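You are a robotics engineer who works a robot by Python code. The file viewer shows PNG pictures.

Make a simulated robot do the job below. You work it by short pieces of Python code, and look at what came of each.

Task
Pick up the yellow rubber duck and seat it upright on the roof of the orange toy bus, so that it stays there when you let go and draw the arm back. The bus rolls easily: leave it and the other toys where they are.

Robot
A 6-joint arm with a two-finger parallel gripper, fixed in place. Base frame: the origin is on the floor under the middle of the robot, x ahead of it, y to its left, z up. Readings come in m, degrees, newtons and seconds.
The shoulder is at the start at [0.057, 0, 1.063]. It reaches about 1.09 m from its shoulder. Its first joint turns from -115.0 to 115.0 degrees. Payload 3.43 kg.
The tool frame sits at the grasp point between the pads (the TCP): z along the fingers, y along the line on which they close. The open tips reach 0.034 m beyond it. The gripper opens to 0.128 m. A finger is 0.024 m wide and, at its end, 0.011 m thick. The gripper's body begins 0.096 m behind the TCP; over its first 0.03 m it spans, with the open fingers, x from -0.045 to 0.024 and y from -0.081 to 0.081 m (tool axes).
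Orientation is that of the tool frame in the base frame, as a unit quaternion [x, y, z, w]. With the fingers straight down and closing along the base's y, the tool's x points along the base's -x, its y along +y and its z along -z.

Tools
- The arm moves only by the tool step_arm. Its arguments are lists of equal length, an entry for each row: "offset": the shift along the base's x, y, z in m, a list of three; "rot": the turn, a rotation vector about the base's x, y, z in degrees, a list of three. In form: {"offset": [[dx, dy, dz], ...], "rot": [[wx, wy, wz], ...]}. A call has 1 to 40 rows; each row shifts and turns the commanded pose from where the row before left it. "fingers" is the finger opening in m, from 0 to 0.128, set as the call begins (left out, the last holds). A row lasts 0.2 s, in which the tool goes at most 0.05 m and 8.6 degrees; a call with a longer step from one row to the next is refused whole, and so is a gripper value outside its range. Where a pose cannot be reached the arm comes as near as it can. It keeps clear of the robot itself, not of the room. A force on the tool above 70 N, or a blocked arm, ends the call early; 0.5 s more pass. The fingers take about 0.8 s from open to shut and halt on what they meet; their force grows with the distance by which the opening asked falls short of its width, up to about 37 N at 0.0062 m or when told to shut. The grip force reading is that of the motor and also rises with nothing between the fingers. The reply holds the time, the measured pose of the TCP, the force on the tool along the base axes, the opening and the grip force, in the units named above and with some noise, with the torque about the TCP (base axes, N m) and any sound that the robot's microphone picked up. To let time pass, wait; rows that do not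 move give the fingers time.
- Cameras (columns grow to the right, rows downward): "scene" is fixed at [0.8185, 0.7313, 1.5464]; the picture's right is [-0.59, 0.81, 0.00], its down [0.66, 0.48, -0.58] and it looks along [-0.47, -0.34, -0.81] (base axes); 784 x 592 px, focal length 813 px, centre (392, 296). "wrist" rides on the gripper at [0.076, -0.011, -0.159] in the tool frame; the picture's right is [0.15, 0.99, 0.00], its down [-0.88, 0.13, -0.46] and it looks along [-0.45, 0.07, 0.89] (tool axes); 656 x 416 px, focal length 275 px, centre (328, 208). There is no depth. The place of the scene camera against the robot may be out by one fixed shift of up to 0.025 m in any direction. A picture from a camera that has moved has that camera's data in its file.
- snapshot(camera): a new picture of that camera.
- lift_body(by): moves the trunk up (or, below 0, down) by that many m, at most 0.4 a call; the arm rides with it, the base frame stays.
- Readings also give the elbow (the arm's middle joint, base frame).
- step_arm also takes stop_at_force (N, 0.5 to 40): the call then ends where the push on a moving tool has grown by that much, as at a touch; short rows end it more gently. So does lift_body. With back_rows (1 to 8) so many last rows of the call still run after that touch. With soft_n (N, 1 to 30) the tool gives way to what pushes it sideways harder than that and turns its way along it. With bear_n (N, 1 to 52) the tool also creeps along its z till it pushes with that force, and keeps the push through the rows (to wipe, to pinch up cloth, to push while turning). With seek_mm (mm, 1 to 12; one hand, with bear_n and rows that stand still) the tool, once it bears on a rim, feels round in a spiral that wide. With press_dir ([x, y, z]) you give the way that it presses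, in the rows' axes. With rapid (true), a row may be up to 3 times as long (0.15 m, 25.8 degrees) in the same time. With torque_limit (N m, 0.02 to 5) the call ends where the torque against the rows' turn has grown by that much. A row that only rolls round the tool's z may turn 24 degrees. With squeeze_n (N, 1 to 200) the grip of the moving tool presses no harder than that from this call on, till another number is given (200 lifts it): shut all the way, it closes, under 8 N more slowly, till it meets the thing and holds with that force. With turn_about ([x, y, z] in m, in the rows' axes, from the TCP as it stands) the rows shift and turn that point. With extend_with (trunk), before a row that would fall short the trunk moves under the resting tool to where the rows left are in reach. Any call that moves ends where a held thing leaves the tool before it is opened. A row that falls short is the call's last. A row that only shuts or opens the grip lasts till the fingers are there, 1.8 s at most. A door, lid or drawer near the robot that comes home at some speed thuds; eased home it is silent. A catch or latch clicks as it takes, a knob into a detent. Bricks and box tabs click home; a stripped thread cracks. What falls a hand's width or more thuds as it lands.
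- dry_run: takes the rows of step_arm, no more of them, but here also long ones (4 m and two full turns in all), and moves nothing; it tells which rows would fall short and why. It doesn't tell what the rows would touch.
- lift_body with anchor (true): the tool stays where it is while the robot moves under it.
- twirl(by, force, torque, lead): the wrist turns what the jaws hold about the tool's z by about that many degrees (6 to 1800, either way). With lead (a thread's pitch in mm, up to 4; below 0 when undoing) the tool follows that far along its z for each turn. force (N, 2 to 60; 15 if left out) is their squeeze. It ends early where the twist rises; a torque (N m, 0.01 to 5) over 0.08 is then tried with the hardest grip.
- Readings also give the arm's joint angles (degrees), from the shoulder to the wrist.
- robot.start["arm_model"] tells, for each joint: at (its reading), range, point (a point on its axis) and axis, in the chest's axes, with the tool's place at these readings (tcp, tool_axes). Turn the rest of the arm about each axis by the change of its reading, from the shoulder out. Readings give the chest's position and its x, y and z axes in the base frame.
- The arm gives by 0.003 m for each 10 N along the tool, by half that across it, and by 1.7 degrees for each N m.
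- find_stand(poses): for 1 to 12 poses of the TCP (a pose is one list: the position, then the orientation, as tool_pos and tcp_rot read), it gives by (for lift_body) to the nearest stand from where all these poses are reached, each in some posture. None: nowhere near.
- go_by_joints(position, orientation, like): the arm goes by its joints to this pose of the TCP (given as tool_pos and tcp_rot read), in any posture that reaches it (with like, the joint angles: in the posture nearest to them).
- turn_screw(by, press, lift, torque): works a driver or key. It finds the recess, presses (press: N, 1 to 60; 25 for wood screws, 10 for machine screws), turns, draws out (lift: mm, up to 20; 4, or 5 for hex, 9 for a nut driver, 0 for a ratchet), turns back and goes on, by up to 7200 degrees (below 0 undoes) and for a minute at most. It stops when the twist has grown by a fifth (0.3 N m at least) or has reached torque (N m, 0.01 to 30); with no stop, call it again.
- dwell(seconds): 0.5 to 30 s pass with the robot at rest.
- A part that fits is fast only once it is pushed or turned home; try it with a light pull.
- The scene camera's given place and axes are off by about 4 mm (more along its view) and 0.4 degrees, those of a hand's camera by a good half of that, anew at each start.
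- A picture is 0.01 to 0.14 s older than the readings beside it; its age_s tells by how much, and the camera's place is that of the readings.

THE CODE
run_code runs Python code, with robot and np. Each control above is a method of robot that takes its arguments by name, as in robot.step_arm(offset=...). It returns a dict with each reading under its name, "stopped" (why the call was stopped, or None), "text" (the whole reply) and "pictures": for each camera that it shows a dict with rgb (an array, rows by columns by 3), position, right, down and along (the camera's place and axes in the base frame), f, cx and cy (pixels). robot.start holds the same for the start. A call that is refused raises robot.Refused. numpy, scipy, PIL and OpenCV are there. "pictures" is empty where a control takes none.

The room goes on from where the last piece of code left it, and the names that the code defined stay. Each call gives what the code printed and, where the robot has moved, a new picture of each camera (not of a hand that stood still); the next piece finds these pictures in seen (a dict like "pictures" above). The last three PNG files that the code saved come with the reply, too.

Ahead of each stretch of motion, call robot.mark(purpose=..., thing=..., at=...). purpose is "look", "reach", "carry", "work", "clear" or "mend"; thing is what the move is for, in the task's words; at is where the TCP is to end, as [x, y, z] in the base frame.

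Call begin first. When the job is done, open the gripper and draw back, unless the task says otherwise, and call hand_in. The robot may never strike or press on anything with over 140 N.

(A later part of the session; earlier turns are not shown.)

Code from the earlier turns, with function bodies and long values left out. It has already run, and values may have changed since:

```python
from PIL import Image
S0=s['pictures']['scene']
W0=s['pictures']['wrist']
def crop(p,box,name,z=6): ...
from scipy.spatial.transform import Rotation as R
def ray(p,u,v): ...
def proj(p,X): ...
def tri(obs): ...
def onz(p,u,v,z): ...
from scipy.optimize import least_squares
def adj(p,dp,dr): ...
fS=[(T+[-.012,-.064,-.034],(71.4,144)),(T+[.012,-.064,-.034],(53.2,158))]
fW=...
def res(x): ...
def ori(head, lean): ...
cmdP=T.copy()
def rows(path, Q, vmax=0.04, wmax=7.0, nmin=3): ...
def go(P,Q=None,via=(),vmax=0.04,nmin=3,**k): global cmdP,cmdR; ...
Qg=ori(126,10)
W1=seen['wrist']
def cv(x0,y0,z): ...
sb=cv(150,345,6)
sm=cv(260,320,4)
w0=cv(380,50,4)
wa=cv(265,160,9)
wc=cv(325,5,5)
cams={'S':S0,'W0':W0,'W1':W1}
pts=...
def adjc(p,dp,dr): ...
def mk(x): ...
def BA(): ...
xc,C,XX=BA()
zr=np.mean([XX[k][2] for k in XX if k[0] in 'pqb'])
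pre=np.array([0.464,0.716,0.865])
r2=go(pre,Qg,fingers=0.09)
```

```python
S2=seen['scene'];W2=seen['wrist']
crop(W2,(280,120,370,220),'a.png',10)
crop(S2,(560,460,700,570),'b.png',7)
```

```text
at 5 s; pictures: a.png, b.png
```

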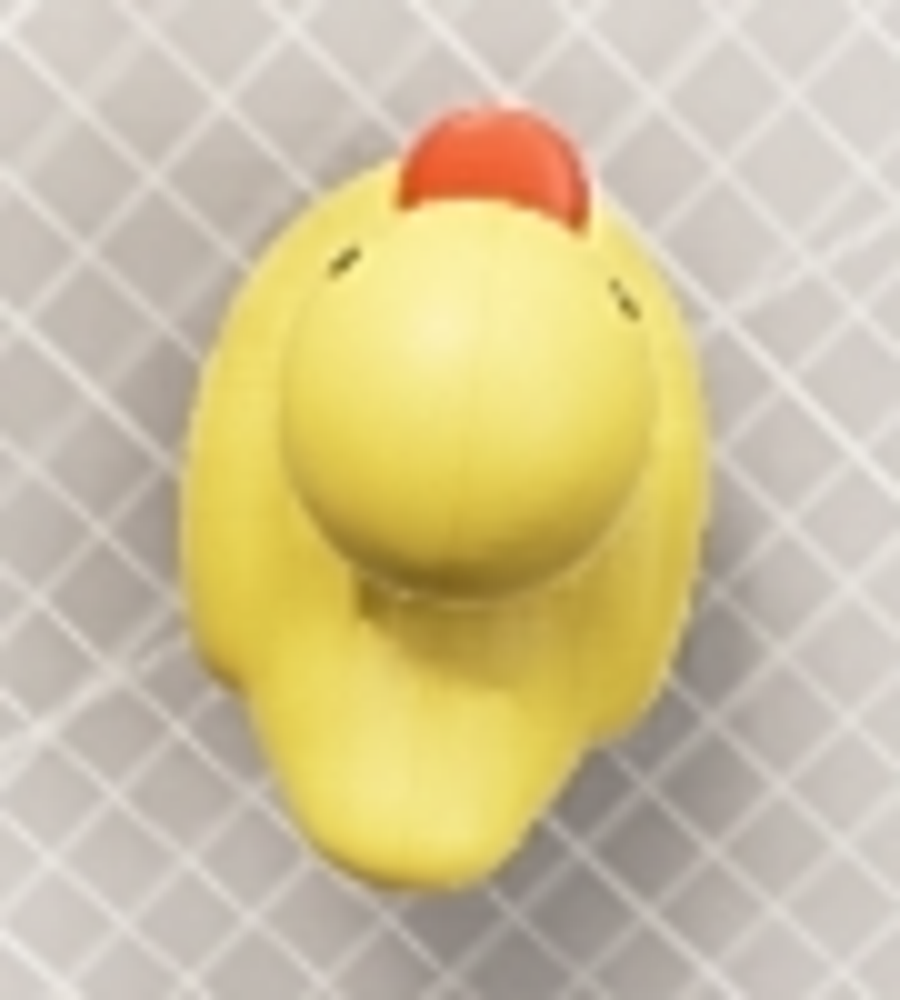

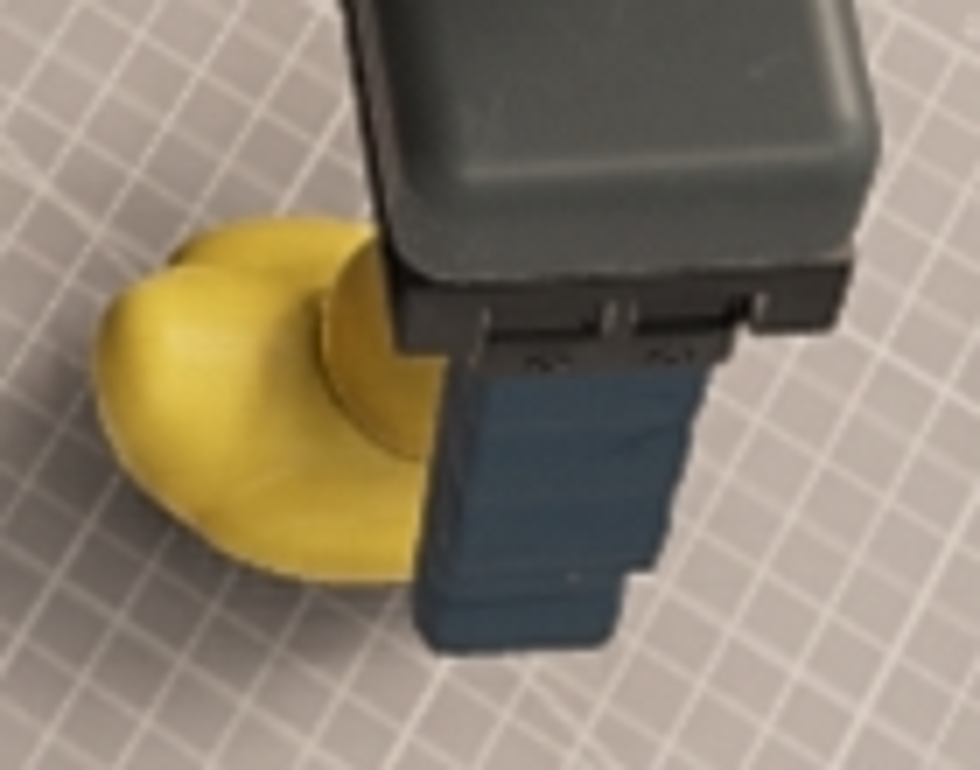

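```python
cams['W2']=W2;C=mk(xc)
sd=cv(555,465,8);w2=cv(280,120,10);w1=cv(560,0,9)
print('head',tri([(C['S'],*sd(561,346)),(C['W1'],640,24.5),(C['W2'],*w2(468,398))]))
print('eye',tri([(C['S'],*sd(680,431)),(C['W2'],*w2(625,300))]))
print('beak',tri([(C['S'],*sd(768,358)),(C['W2'],*w2(502,105))]))
print('tail',tri([(C['S'],*sd(147,370)),(C['W2'],*w2(408,890))]))
print('wing',tri([(C['S'],*sd(235,262)),(C['W2'],*w2(240,690))]))
for uv in [(183,480),(707,530),(240,690),(592,742)]: print(onz(C['W2'],*w2(*uv),0.769))
# ellipsoid fit to body outline
ol={'S':[sd(*a) for a in[(300,217),(370,207),(440,212),(280,578),(350,612),(440,629),(520,620),(600,585),(650,540),(678,470)]],
'W2':[w2(*a) for a in[(380,165),(300,220),(240,290),(200,380),(181,500),(185,600),(640,250),(685,330),(708,450),(700,580),(675,670)]],
'W1':[w1(*a) for a in[(680,75),(600,62),(500,88),(400,150),(300,235),(220,350),(180,480),(220,570),(320,604),(500,550),(600,470)]]}
def eres(x):
    c=x[:3];Rm=R.from_euler('z',126,degrees=True).as_matrix();A=np.diag(1/x[3:6])@Rm.T
    r=[]
    for k,L in ol.items():
        for uv in L:
            o,d=ray(C[k],*uv);o=A@(o-c);d=A@d;d/=np.linalg.norm(d)
            r.append((np.linalg.norm(o-d*(o@d))-1)*np.cbrt(np.prod(x[3:6]))*1000)
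    return r
e=least_squares(eres,[0.463,0.719,0.767,0.03,0.024,0.015],x_scale=0.01);print(e.x.round(4),e.fun.round(1))
T2=np.array(r2['tool_pos']);Q2=R.from_quat(r2['tcp_rot'])
for dx in(-.012,.012): print((proj(C['S'],T2+Q2.apply([dx,0.045+0.008,0.034]))-[560,460])*7)
```

```text
head (array([0.45412596, 0.72719083, 0.78868144]), [array([ 0.0001, -0.0003, -0.    ]), array([-0.0008,  0.    , -0.    ]), array([0.0007, 0.0003, 0.0001])])
eye (array([0.45691216, 0.74315893, 0.79241293]), [array([-0.    , -0.0005,  0.    ]), array([ 0.    ,  0.0005, -0.    ])])
beak (array([0.43831589, 0.74763324, 0.78411759]), [array([-0.0001, -0.0008, -0.    ]), array([0.0001, 0.0008, 0.    ])])
tail (array([0.48282429, 0.68846188, 0.78099871]), [array([ 0.    ,  0.0001, -0.    ]), array([-0.    , -0.0001,  0.    ])])
wing (array([0.45915665, 0.68973753, 0.77015792]), [array([-0.0001, -0.0003,  0.    ]), array([ 0.0001,  0.0003, -0.    ])])
[0.44119487 0.70060337 0.769     ]
[0.4809376  0.73236106 0.769     ]
[0.45921395 0.68920666 0.769     ]
[0.48791296 0.709578   0.769     ]
[0.4627 0.7164 0.7695 0.0333 0.0265 0.    ] [-0. -0. -0. -0.  0.  0.  0.  0.  0. -0.  0.  0.  0.  0.  0.  0. -0. -0.
 -0. -0. -0. -0. -0. -0. -0. -0.  0.  0. -0. -0.  0.  0.]
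[438.29388452 631.31908947]
[633.80418961 621.10652192]
at 5 s; pictures: none, as the robot has not moved
```

```python
e=least_squares(lambda x:np.array(eres(x))/np.cbrt(np.prod(x[3:6]))*0.025,[0.463,0.719,0.767,0.03,0.024,0.015],x_scale=0.01);print(e.x.round(4),e.fun.round(1))
G=[0.4644,0.7135,0.792]
robot.mark(purpose='reach',thing='yellow rubber duck',at=G)
r3=go(G,vmax=0.02)
if not r3['stopped'] and abs(r3['wrist_force'][2])<3:
    r4=robot.step_arm(offset=[[0,0,0]],rot=[[0,0,0]],fingers=0.0,squeeze_n=12);print(r4['text'])
```

```text
[0.4624 0.7168 0.7695 0.0328 0.0261 0.0128] [-0.4 -0.6 -0.8 -0.1  0.6  1.1  1.   0.6  0.4 -0.3  1.4  1.2  1.3  1.
  0.6  0.8 -0.7 -1.2 -1.9 -1.7 -0.9 -0.8 -0.8 -0.8 -1.3 -0.6 -0.4  0.2
 -0.2  0.1  1.3  1. ]
t: 6.2
tool_pos: [0.4628, 0.7128, 0.79]
tcp_rot: [0.452, 0.888, 0.039, -0.078]
wrist_force: [-0.1, 0.2, 0.3]
wrist_torque: [0.01, 0.04, -0.02]
finger_gap: 0.0901
finger_force: 0.1
joint angles: [-57.4, 68.7, 0.0, 46.2, 10.7, 62.1, 106.6]
elbow: [0.2772, 0.3416, 1.1786]
joints allow a turn about the tool's z of: [60.0, -280.0]
trunk travel left (down, up): [-0.578, 0.212]
chest position: [0.0566, 0.0009, 1.0624]
chest axes: [[1.0, 0.0, 0.0], [0.0, 1.0, -0.0002], [0.0, 0.0002, 1.0]]
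t: 11.7
tool_pos: [0.4627, 0.7128, 0.7899]
tcp_rot: [0.452, 0.888, 0.039, -0.077]
wrist_force: [0.2, 0.4, 0.0]
mean force: [0.0, 0.02, 0.07]
wrist_torque: [-0.02, -0.03, -0.02]
finger_gap: 0.0276
finger_force: 7.4
joint angles: [-57.5, 68.6, 0.0, 46.3, 10.5, 61.9, 106.8]
elbow: [0.2751, 0.3402, 1.1796]
joints allow a turn about the tool's z of: [60.0, -280.0]
trunk travel left (down, up): [-0.578, 0.212]
chest position: [0.0566, 0.0009, 1.0624]
chest axes: [[1.0, 0.0, 0.0], [0.0, 1.0, -0.0001], [0.0, 0.0001, 1.0]]
at 12 s; pictures: scene, wrist
```

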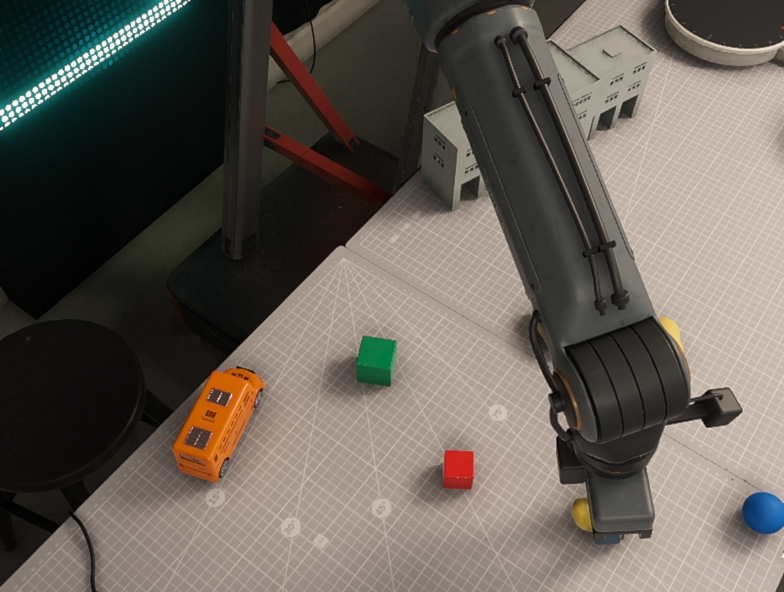

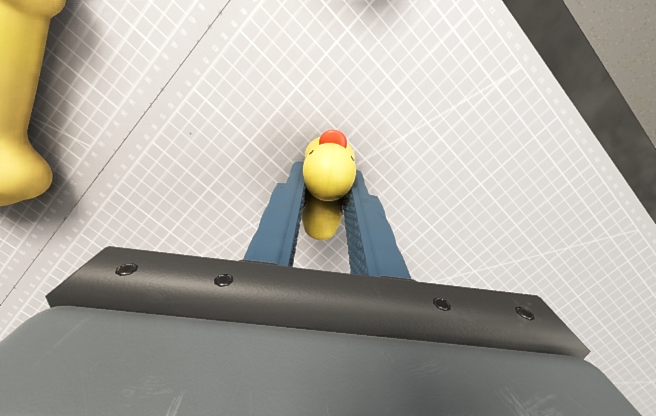

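```python
S4=seen['scene'];W4=seen['wrist'];cams['W4']=W4;C=mk(xc)
crop(W4,(265,115,395,255),'a.png',8)
crop(S4,(555,465,675,565),'b.png',8)
for n,X in dict(head=[0.4541,0.7272,0.7887],beak=[0.4383,0.7468,0.7841],tail=[0.4828,0.6885,0.781],eye=[0.4569,0.7427,0.7924]).items():
    print(n,(proj(C['W4'],X)-[265,115])*8)
```

```text
head [518.00722939 469.58135539]
beak [547.61994116 136.02811154]
tail [440.66546189 991.03761656]
eye [689.17999912 357.89527102]
at 12 s; pictures: a.png, b.png
```

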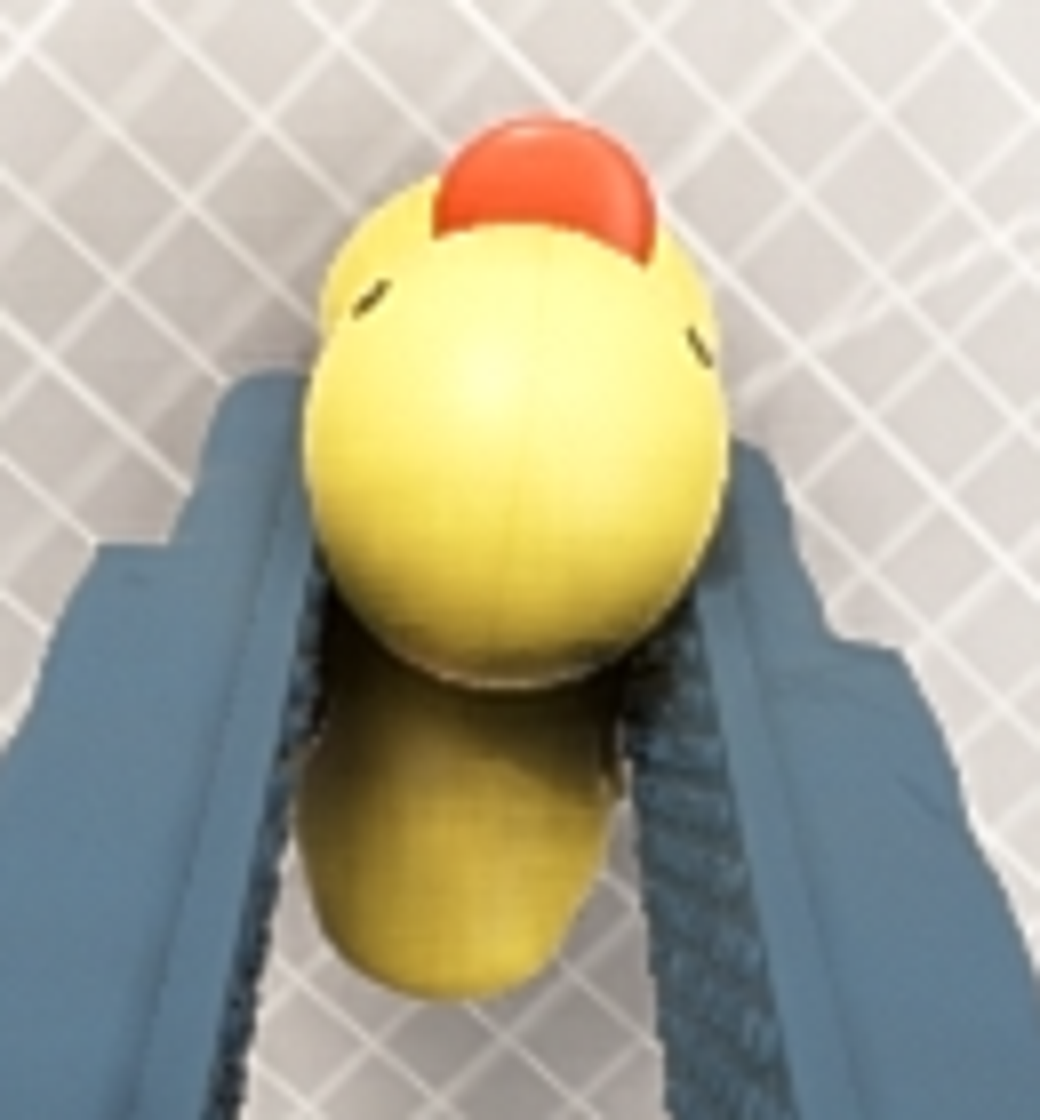

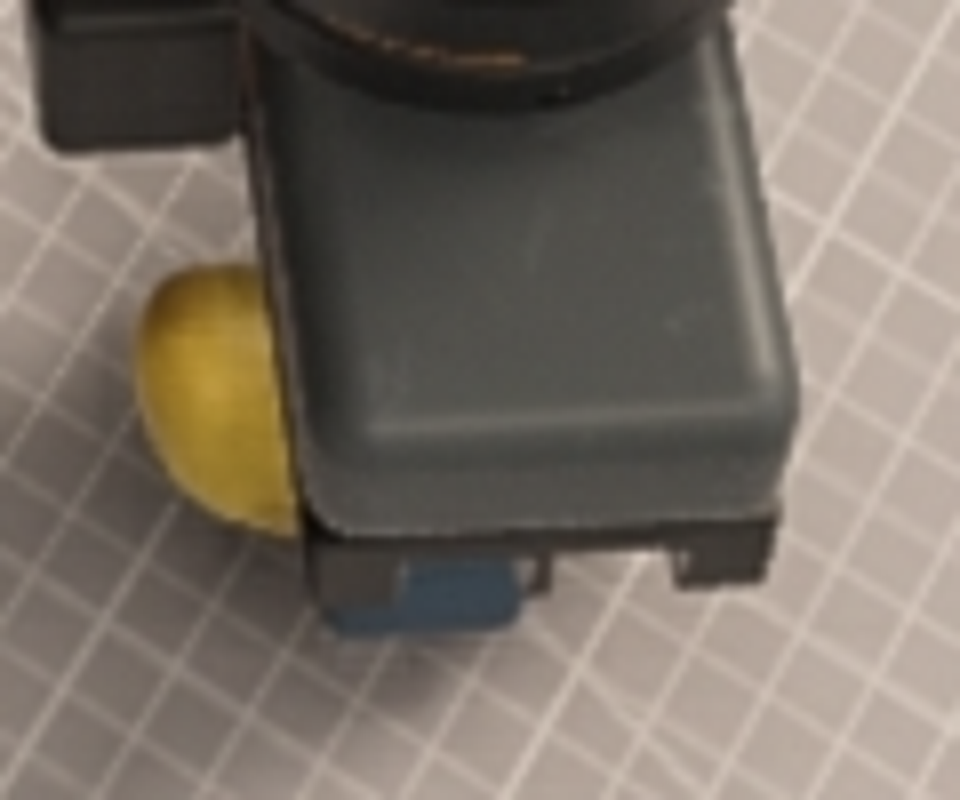

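```python
Qp=ori(197.8,10);H=[0.6254,0.3464,0.872]
robot.mark(purpose='carry',thing='yellow rubber duck',at=[0.6254,0.3464,0.847])
Cc=[cmdP,cmdP+[0,0,0.10],np.array([0.50,0.62,0.90]),np.array([0.6254,0.3464,0.92]),np.array(H)]
def path(u):
    c=list(Cc)
    while len(c)>1: c=[a*(1-u)+b*u for a,b in zip(c,c[1:])]
    return c[0]
off,rot=rows(path,Qp,0.036,6.5)
rot=np.array(rot);tot=rot.sum(0);rot[0]=0;rot[1]*=0.4;rot*=tot[2]/rot[:,2].sum()
print((cmdP+np.cumsum(off,0)).round(3),rot[:,2].round(1))
d=robot.dry_run(offset=off,rot=rot.tolist());print(d['text'])
if 'every row' in d['text']:
    r5=robot.step_arm(offset=off,rot=rot.tolist());print(r5['text']);cmdP=np.array(H);cmdR=Qp
```

```text
[[0.465 0.713 0.806]
 [0.468 0.705 0.832]
 [0.476 0.684 0.857]
 [0.488 0.656 0.873]
 [0.501 0.626 0.883]
 [0.514 0.595 0.89 ]
 [0.528 0.564 0.894]
 [0.542 0.533 0.898]
 [0.556 0.501 0.9  ]
 [0.57  0.47  0.9  ]
 [0.584 0.439 0.9  ]
 [0.598 0.407 0.897]
 [0.612 0.376 0.892]
 [0.622 0.353 0.883]
 [0.625 0.346 0.872]] [0.  1.8 5.7 5.7 5.7 5.7 5.7 5.7 5.7 5.7 5.7 5.7 5.7 4.6 2.3]
every row is in reach
t: 15.2
tool_pos: [0.6251, 0.347, 0.871]
tcp_rot: [-0.152, 0.985, -0.012, -0.086]
wrist_force: [-0.6, 0.5, 0.3]
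wrist_torque: [0.01, 0.0, 0.02]
finger_gap: 0.0231
finger_force: 9.7
joint angles: [-30.5, 47.3, 0.0, 76.6, 2.6, 65.8, 11.7]
elbow: [0.3473, 0.1721, 1.3196]
joints allow a turn about the tool's z of: [160.0, -180.0]
trunk travel left (down, up): [-0.578, 0.212]
chest position: [0.0567, 0.0009, 1.0624]
chest axes: [[1.0, 0.0001, 0.0], [-0.0001, 1.0, -0.0001], [0.0, 0.0001, 1.0]]
at 15 s; pictures: scene, wrist
```

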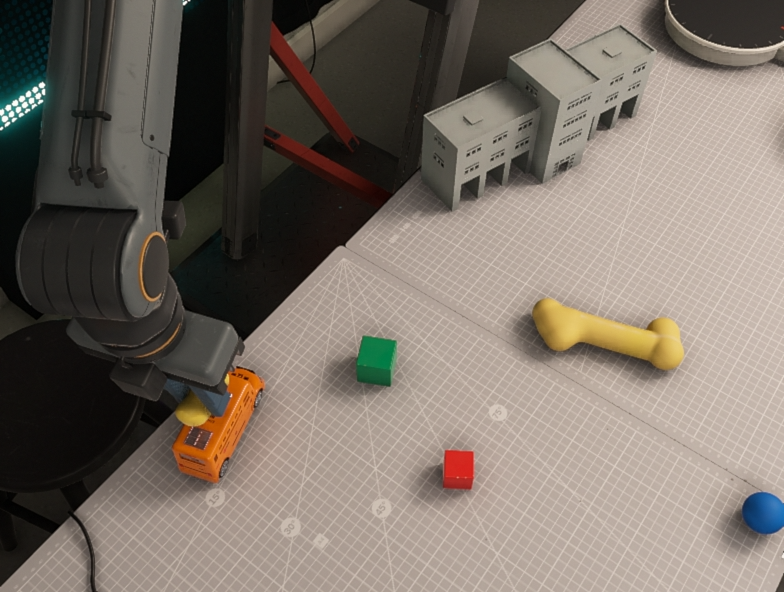

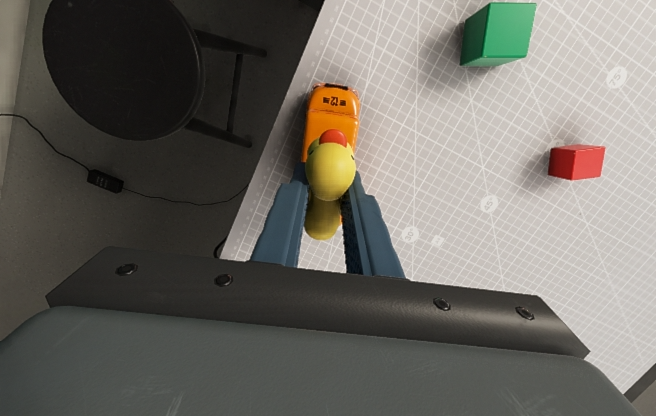

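```python
from PIL import ImageDraw
S5=seen['scene'];W5=seen['wrist'];cams['W5']=W5;C=mk(xc)
roof=np.array([[0.5823,0.3112,0.8081],[0.5713,0.3503,0.8081],[0.6583,0.3773,0.8081],[0.6705,0.3391,0.8081]])
def over(p,cam,box,name,z,X):
    crop(p,box,name,z);im=Image.open(name);d=ImageDraw.Draw(im)
    for u,v in (proj(cam,np.array(X))-box[:2])*z: d.ellipse((u-4,v-4,u+4,v+4),fill=(0,255,255))
    im.save(name)
over(W5,C['W5'],(265,70,395,255),'a.png',6,roof)
over(S5,C['S'],(150,345,290,500),'b.png',7,roof)
over(W5,C['W5'],(390,0,656,260),'c.png',4,[XX[k] for k in XX if k[0] in 'mgrs'])
```

```text
at 15 s; pictures: a.png, b.png, c.png
```

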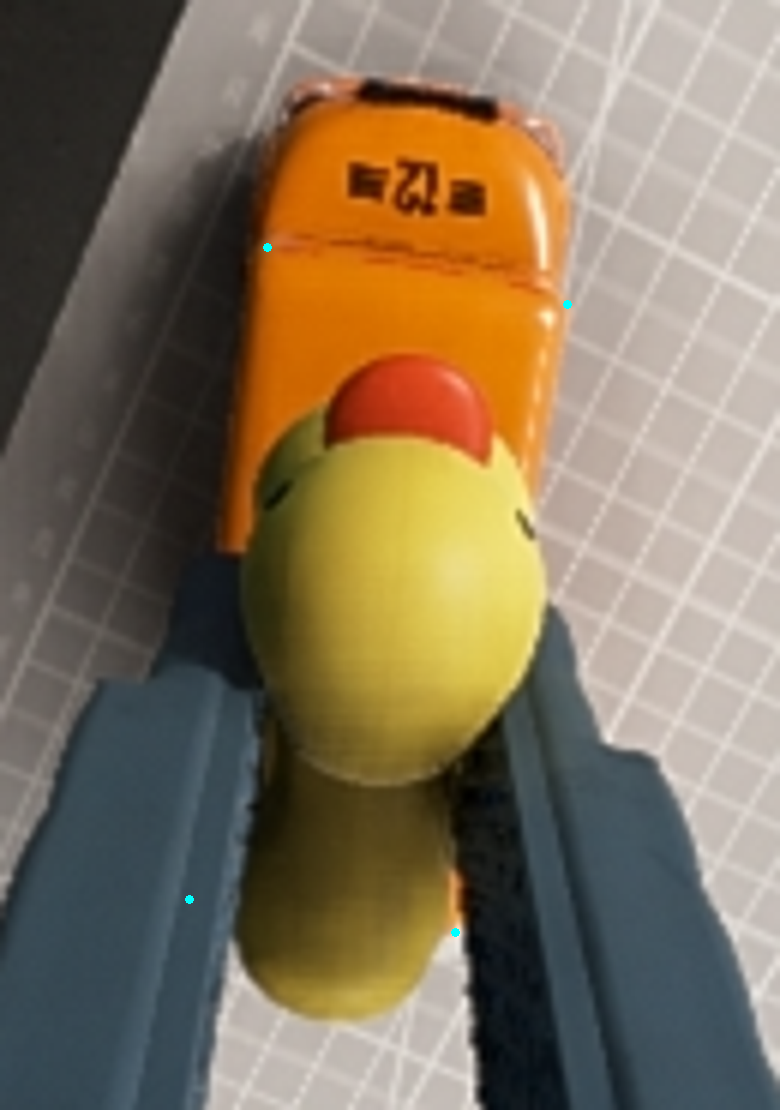

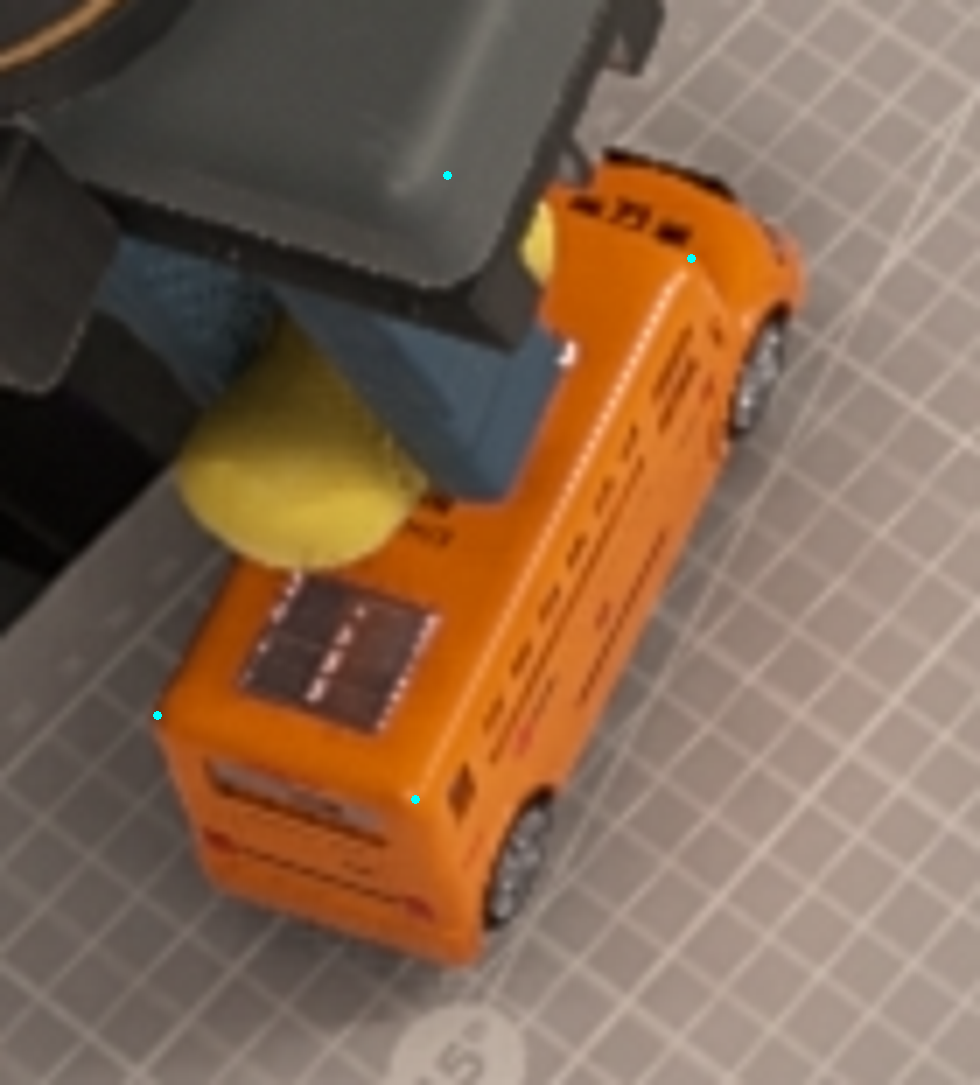

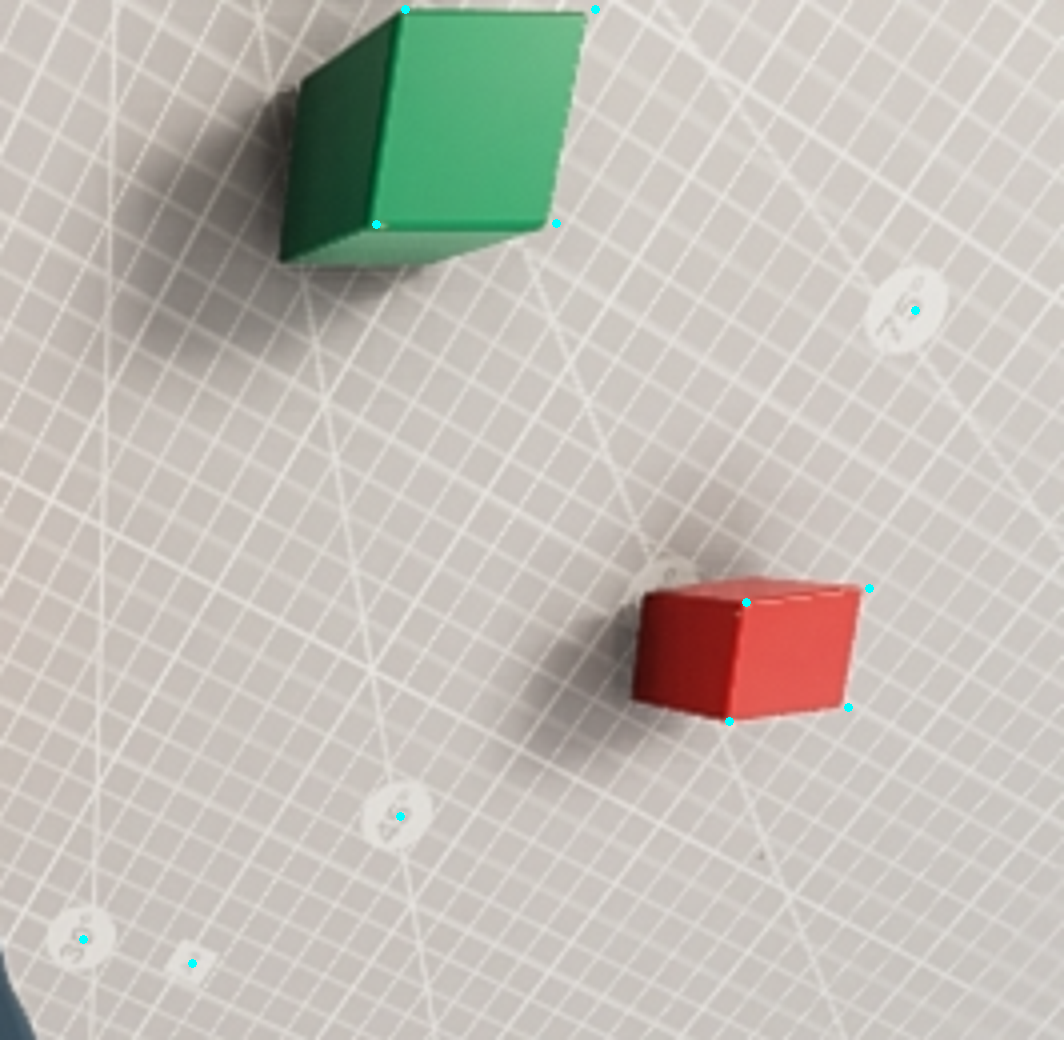

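```python
dz=[-.003,-.005,-.005,-.004,-.002,-.0015]+[-.0008]*7
off=[[0.0005/3*(i<3),-0.0015/3*(i<3),z] for i,z in enumerate(dz)]+[[0,0,0]]*3
r6=robot.step_arm(offset=off,rot=[[0,0,0]]*len(off),stop_at_force=1.5);print(r6['stopped'],r6['text'])
```

```text
stopped in row 13: the force on the tool changed by as much as was asked; the commanded pose now lies on the row's line, as far along as the tool got t: 18.3
tool_pos: [0.6262, 0.3448, 0.8466]
tcp_rot: [-0.151, 0.985, -0.013, -0.085]
wrist_force: [0.3, 0.2, 1.5]
wrist_torque: [0.03, 0.02, -0.04]
finger_gap: 0.0231
finger_force: 9.7
joint angles: [-30.4, 48.9, 0.0, 77.1, 2.5, 63.6, 11.6]
elbow: [0.3518, 0.1731, 1.3054]
joints allow a turn about the tool's z of: [160.0, -180.0]
trunk travel left (down, up): [-0.578, 0.212]
chest position: [0.0566, 0.0008, 1.0624]
chest axes: [[1.0, 0.0, 0.0], [0.0, 1.0, -0.0001], [0.0, 0.0001, 1.0]]
stopped in row 13: the force on the tool changed by as much as was asked; the commanded pose now lies on the row's line, as far along as the tool got
at 18 s; pictures: scene, wrist
```

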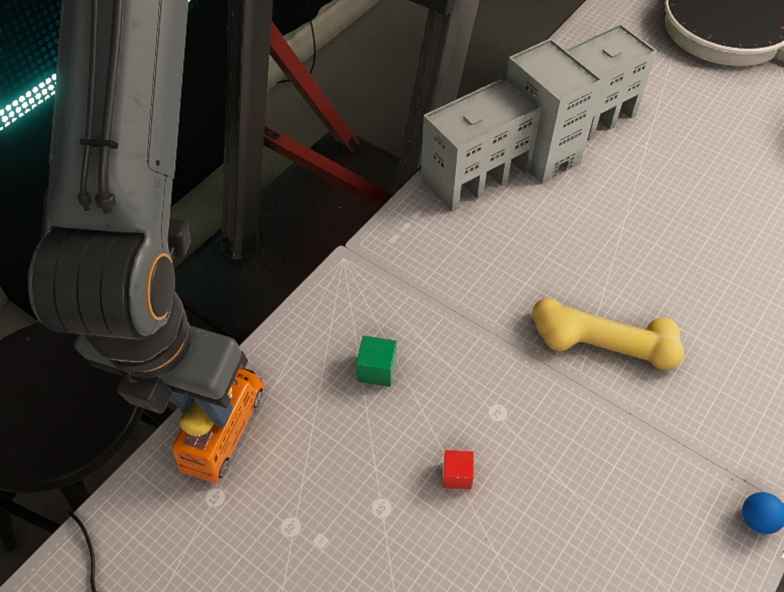

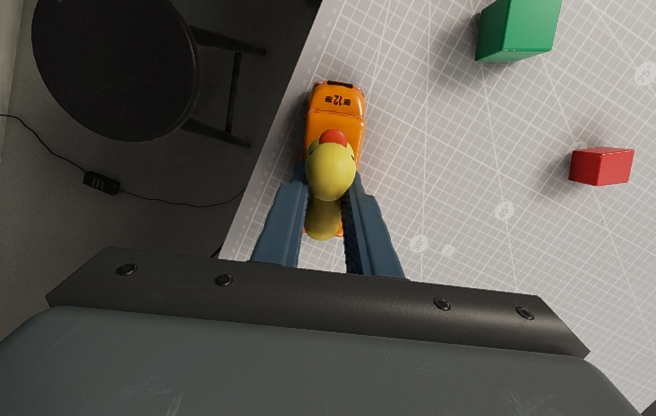

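```python
cmdP=np.array(r6['tool_pos'])
robot.mark(purpose='clear',thing='yellow rubber duck',at=[0.59,0.30,0.98])
r7=robot.step_arm(offset=[[0,0,0]]*3,rot=[[0,0,0]]*3,fingers=0.044);print(r7['text'])
p=r7['pictures']
if p:
    crop(p['wrist'],(265,70,395,255),'a.png',6);crop(p['scene'],(150,345,290,500),'b.png',7)
```

```text
t: 20.7
tool_pos: [0.6263, 0.345, 0.8463]
tcp_rot: [-0.151, 0.985, -0.013, -0.085]
wrist_force: [0.6, -0.5, 0.3]
mean force: [-0.09, -0.04, 0.31]
wrist_torque: [0.01, -0.03, -0.03]
finger_gap: 0.044
finger_force: 1.9
joint angles: [-30.4, 49.0, 0.0, 77.1, 2.5, 63.6, 11.6]
elbow: [0.3517, 0.174, 1.3052]
joints allow a turn about the tool's z of: [160.0, -180.0]
trunk travel left (down, up): [-0.578, 0.212]
chest position: [0.0567, 0.0008, 1.0624]
chest axes: [[1.0, 0.0, 0.0], [0.0, 1.0, -0.0001], [0.0, 0.0001, 1.0]]
at 21 s; pictures: scene, wrist
```

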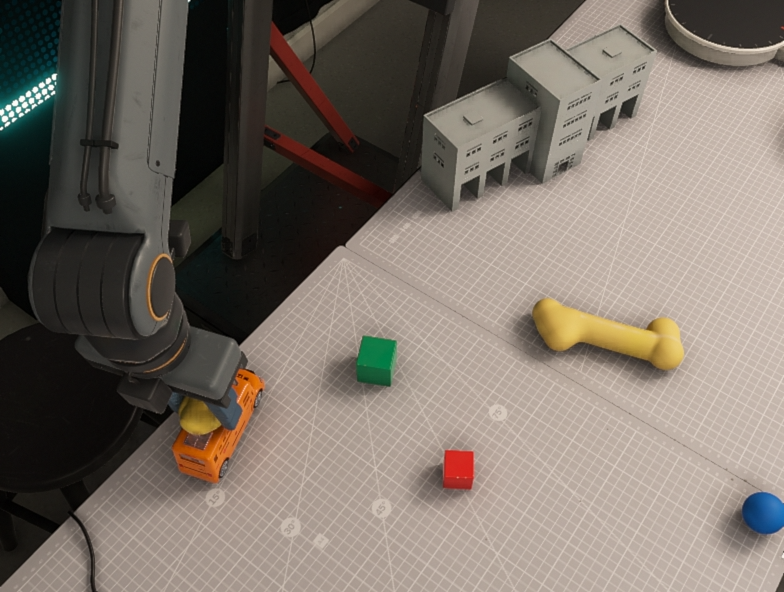

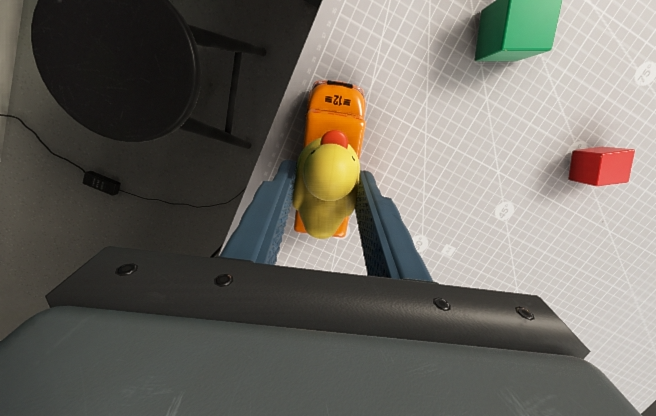

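```python
r8=robot.step_arm(offset=[[0,0,0]],rot=[[0,0,0]],fingers=0.09);print(r8['text'])
a=robot.snapshot(camera='wrist')['pictures']['wrist'];b=robot.snapshot(camera='scene')['pictures']['scene']
crop(a,(255,70,405,255),'a.png',5);crop(b,(150,345,290,500),'b.png',6)
```

```text
t: 21.7
tool_pos: [0.626, 0.3449, 0.8469]
tcp_rot: [-0.151, 0.985, -0.013, -0.086]
wrist_force: [-0.7, -0.4, -0.9]
mean force: [0.02, -0.03, 0.0]
wrist_torque: [0.01, -0.01, 0.0]
finger_gap: 0.0904
finger_force: 0.0
joint angles: [-30.4, 48.9, 0.0, 77.2, 2.5, 63.7, 11.6]
elbow: [0.3526, 0.174, 1.3063]
joints allow a turn about the tool's z of: [160.0, -180.0]
trunk travel left (down, up): [-0.578, 0.212]
chest position: [0.0567, 0.0008, 1.0624]
chest axes: [[1.0, 0.0, -0.0001], [0.0, 1.0, -0.0001], [0.0001, 0.0001, 1.0]]
at 22 s; pictures: scene, wrist, a.png, b.png
```

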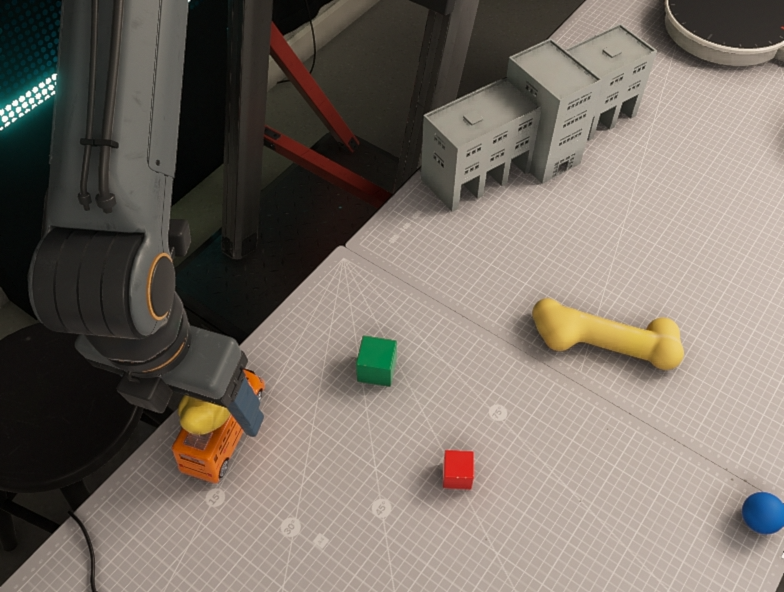

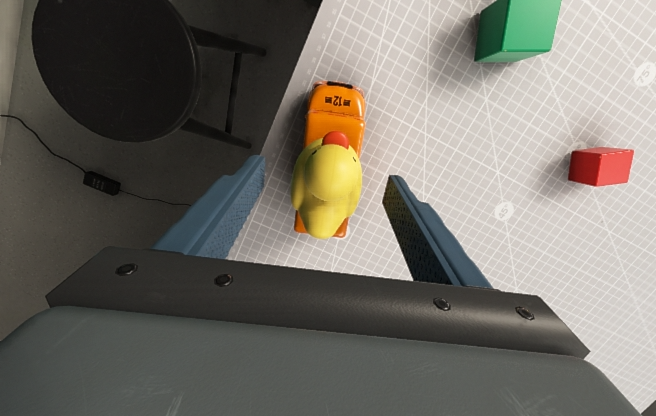

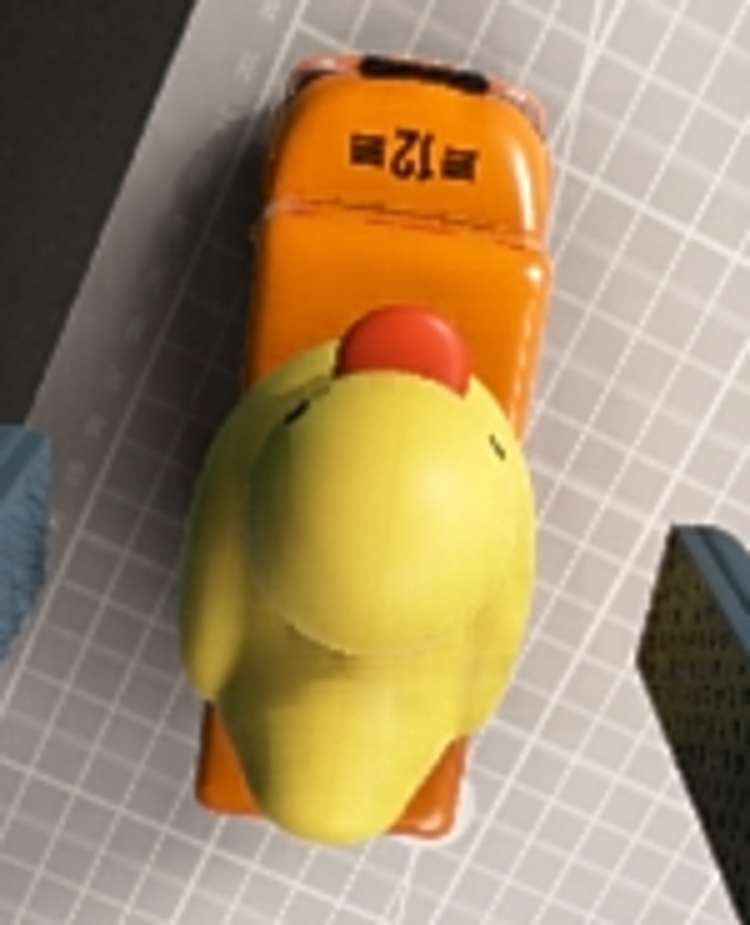

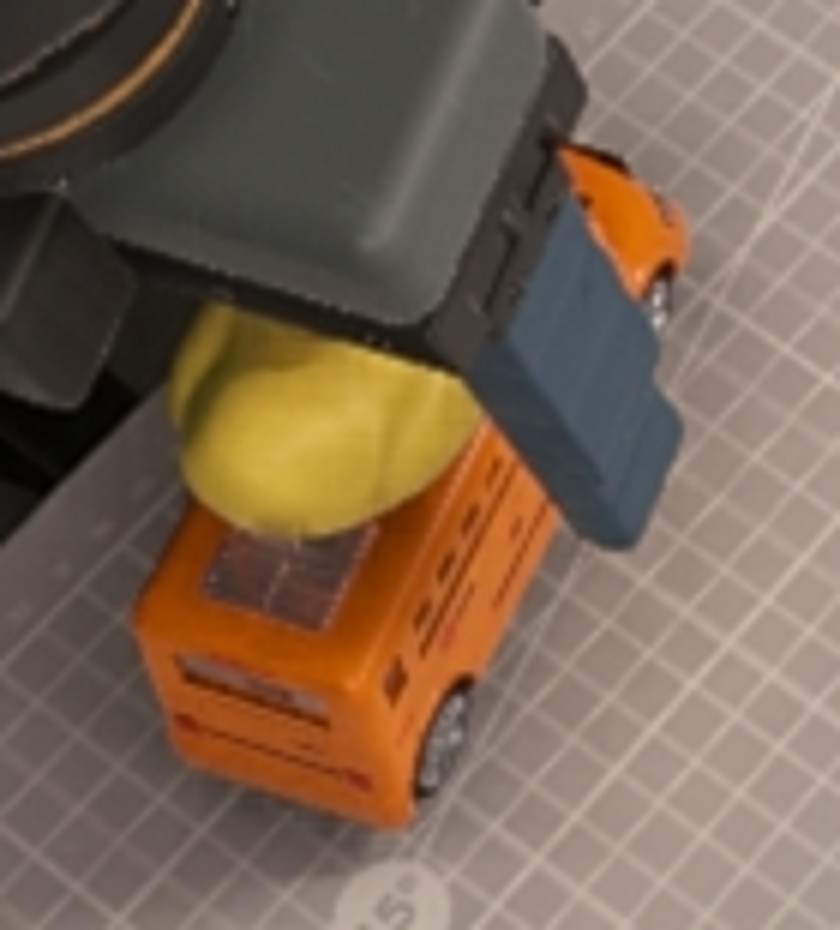

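```python
E=[0.56,0.30,1.0]
robot.mark(purpose='clear',thing='yellow rubber duck',at=E)
r9=go(E,via=[cmdP+[0,0,0.09],cmdP+[0,0,0.13]],vmax=0.035)
```

```text
t: 23.7
tool_pos: [0.5588, 0.3007, 1.0014]
tcp_rot: [-0.151, 0.985, -0.012, -0.084]
wrist_force: [0.4, 0.0, -0.2]
wrist_torque: [-0.02, 0.01, -0.03]
finger_gap: 0.0904
finger_force: 0.0
joint angles: [-30.0, 28.6, 0.0, 89.8, 2.3, 71.1, 11.6]
elbow: [0.2634, 0.1202, 1.4135]
joints allow a turn about the tool's z of: [160.0, -180.0]
trunk travel left (down, up): [-0.578, 0.212]
chest position: [0.0567, 0.0008, 1.0623]
chest axes: [[1.0, 0.0, 0.0], [0.0, 1.0, -0.0001], [0.0, 0.0001, 1.0]]
at 24 s; pictures: scene, wrist
```

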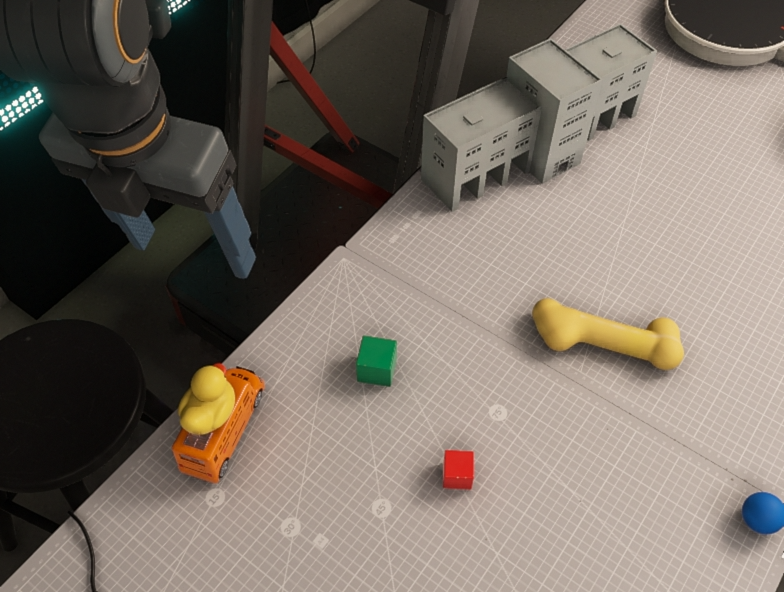

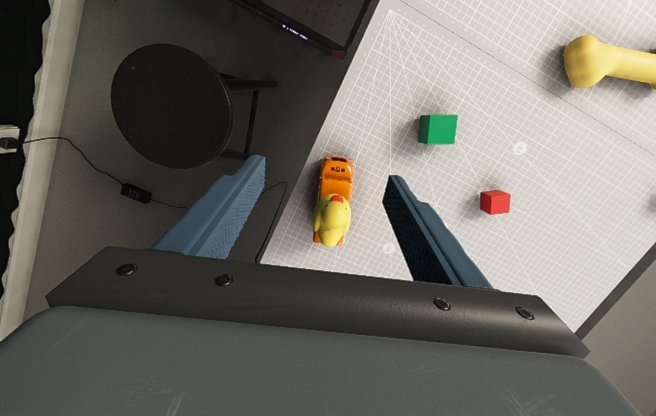

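```python
A=seen['scene'];robot.dwell(seconds=2);B=robot.snapshot(camera='scene')['pictures']['scene']
ims=[Image.fromarray(np.asarray(p['rgb']).astype(np.uint8)).crop((160,350,280,495)).resize((480,580),Image.BICUBIC) for p in(S0,A,B)]
o=Image.new('RGB',(1440,580));[o.paste(im,(480*i,0)) for i,im in enumerate(ims)];o.save('a.png')
for p in (A,B):
    x=np.asarray(p['rgb']).astype(float)[350:495,160:280];m=(x[...,1]>0.72*x[...,0])&(x[...,2]<0.5*x[...,0])&(x[...,0]>90)
    print(m.sum(),np.argwhere(m).mean(0))
```

```text
2715 [51.65046041 46.80699816]
2715 [51.65230203 46.83020258]
at 26 s; pictures: scene, wrist, a.png
```

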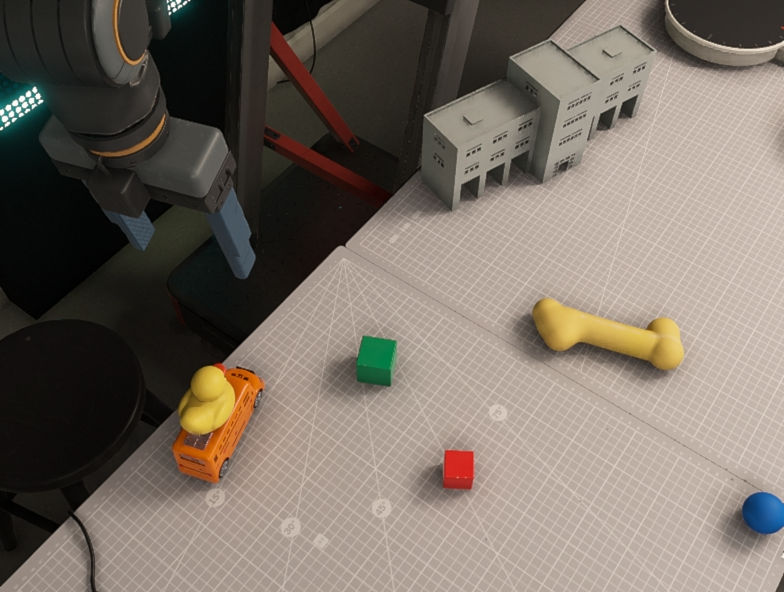

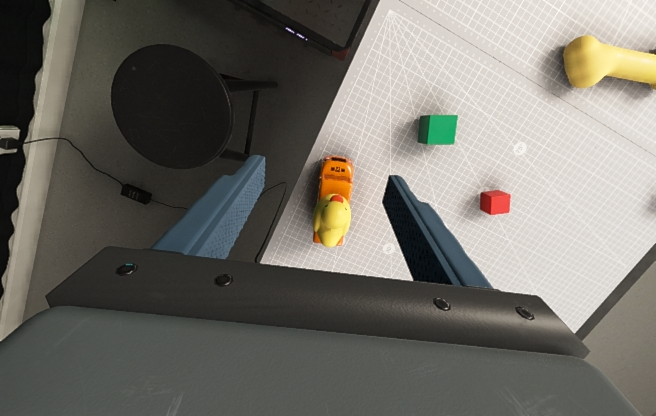

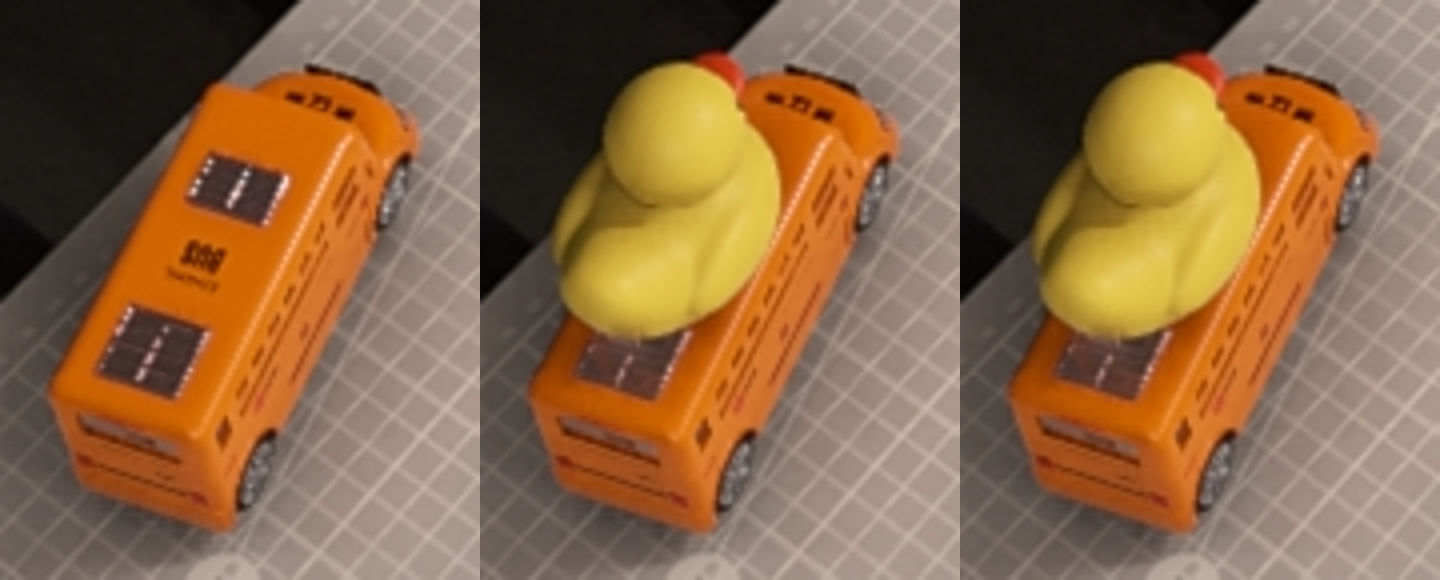

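Request:
hand_in()

```text
Handed in.
```

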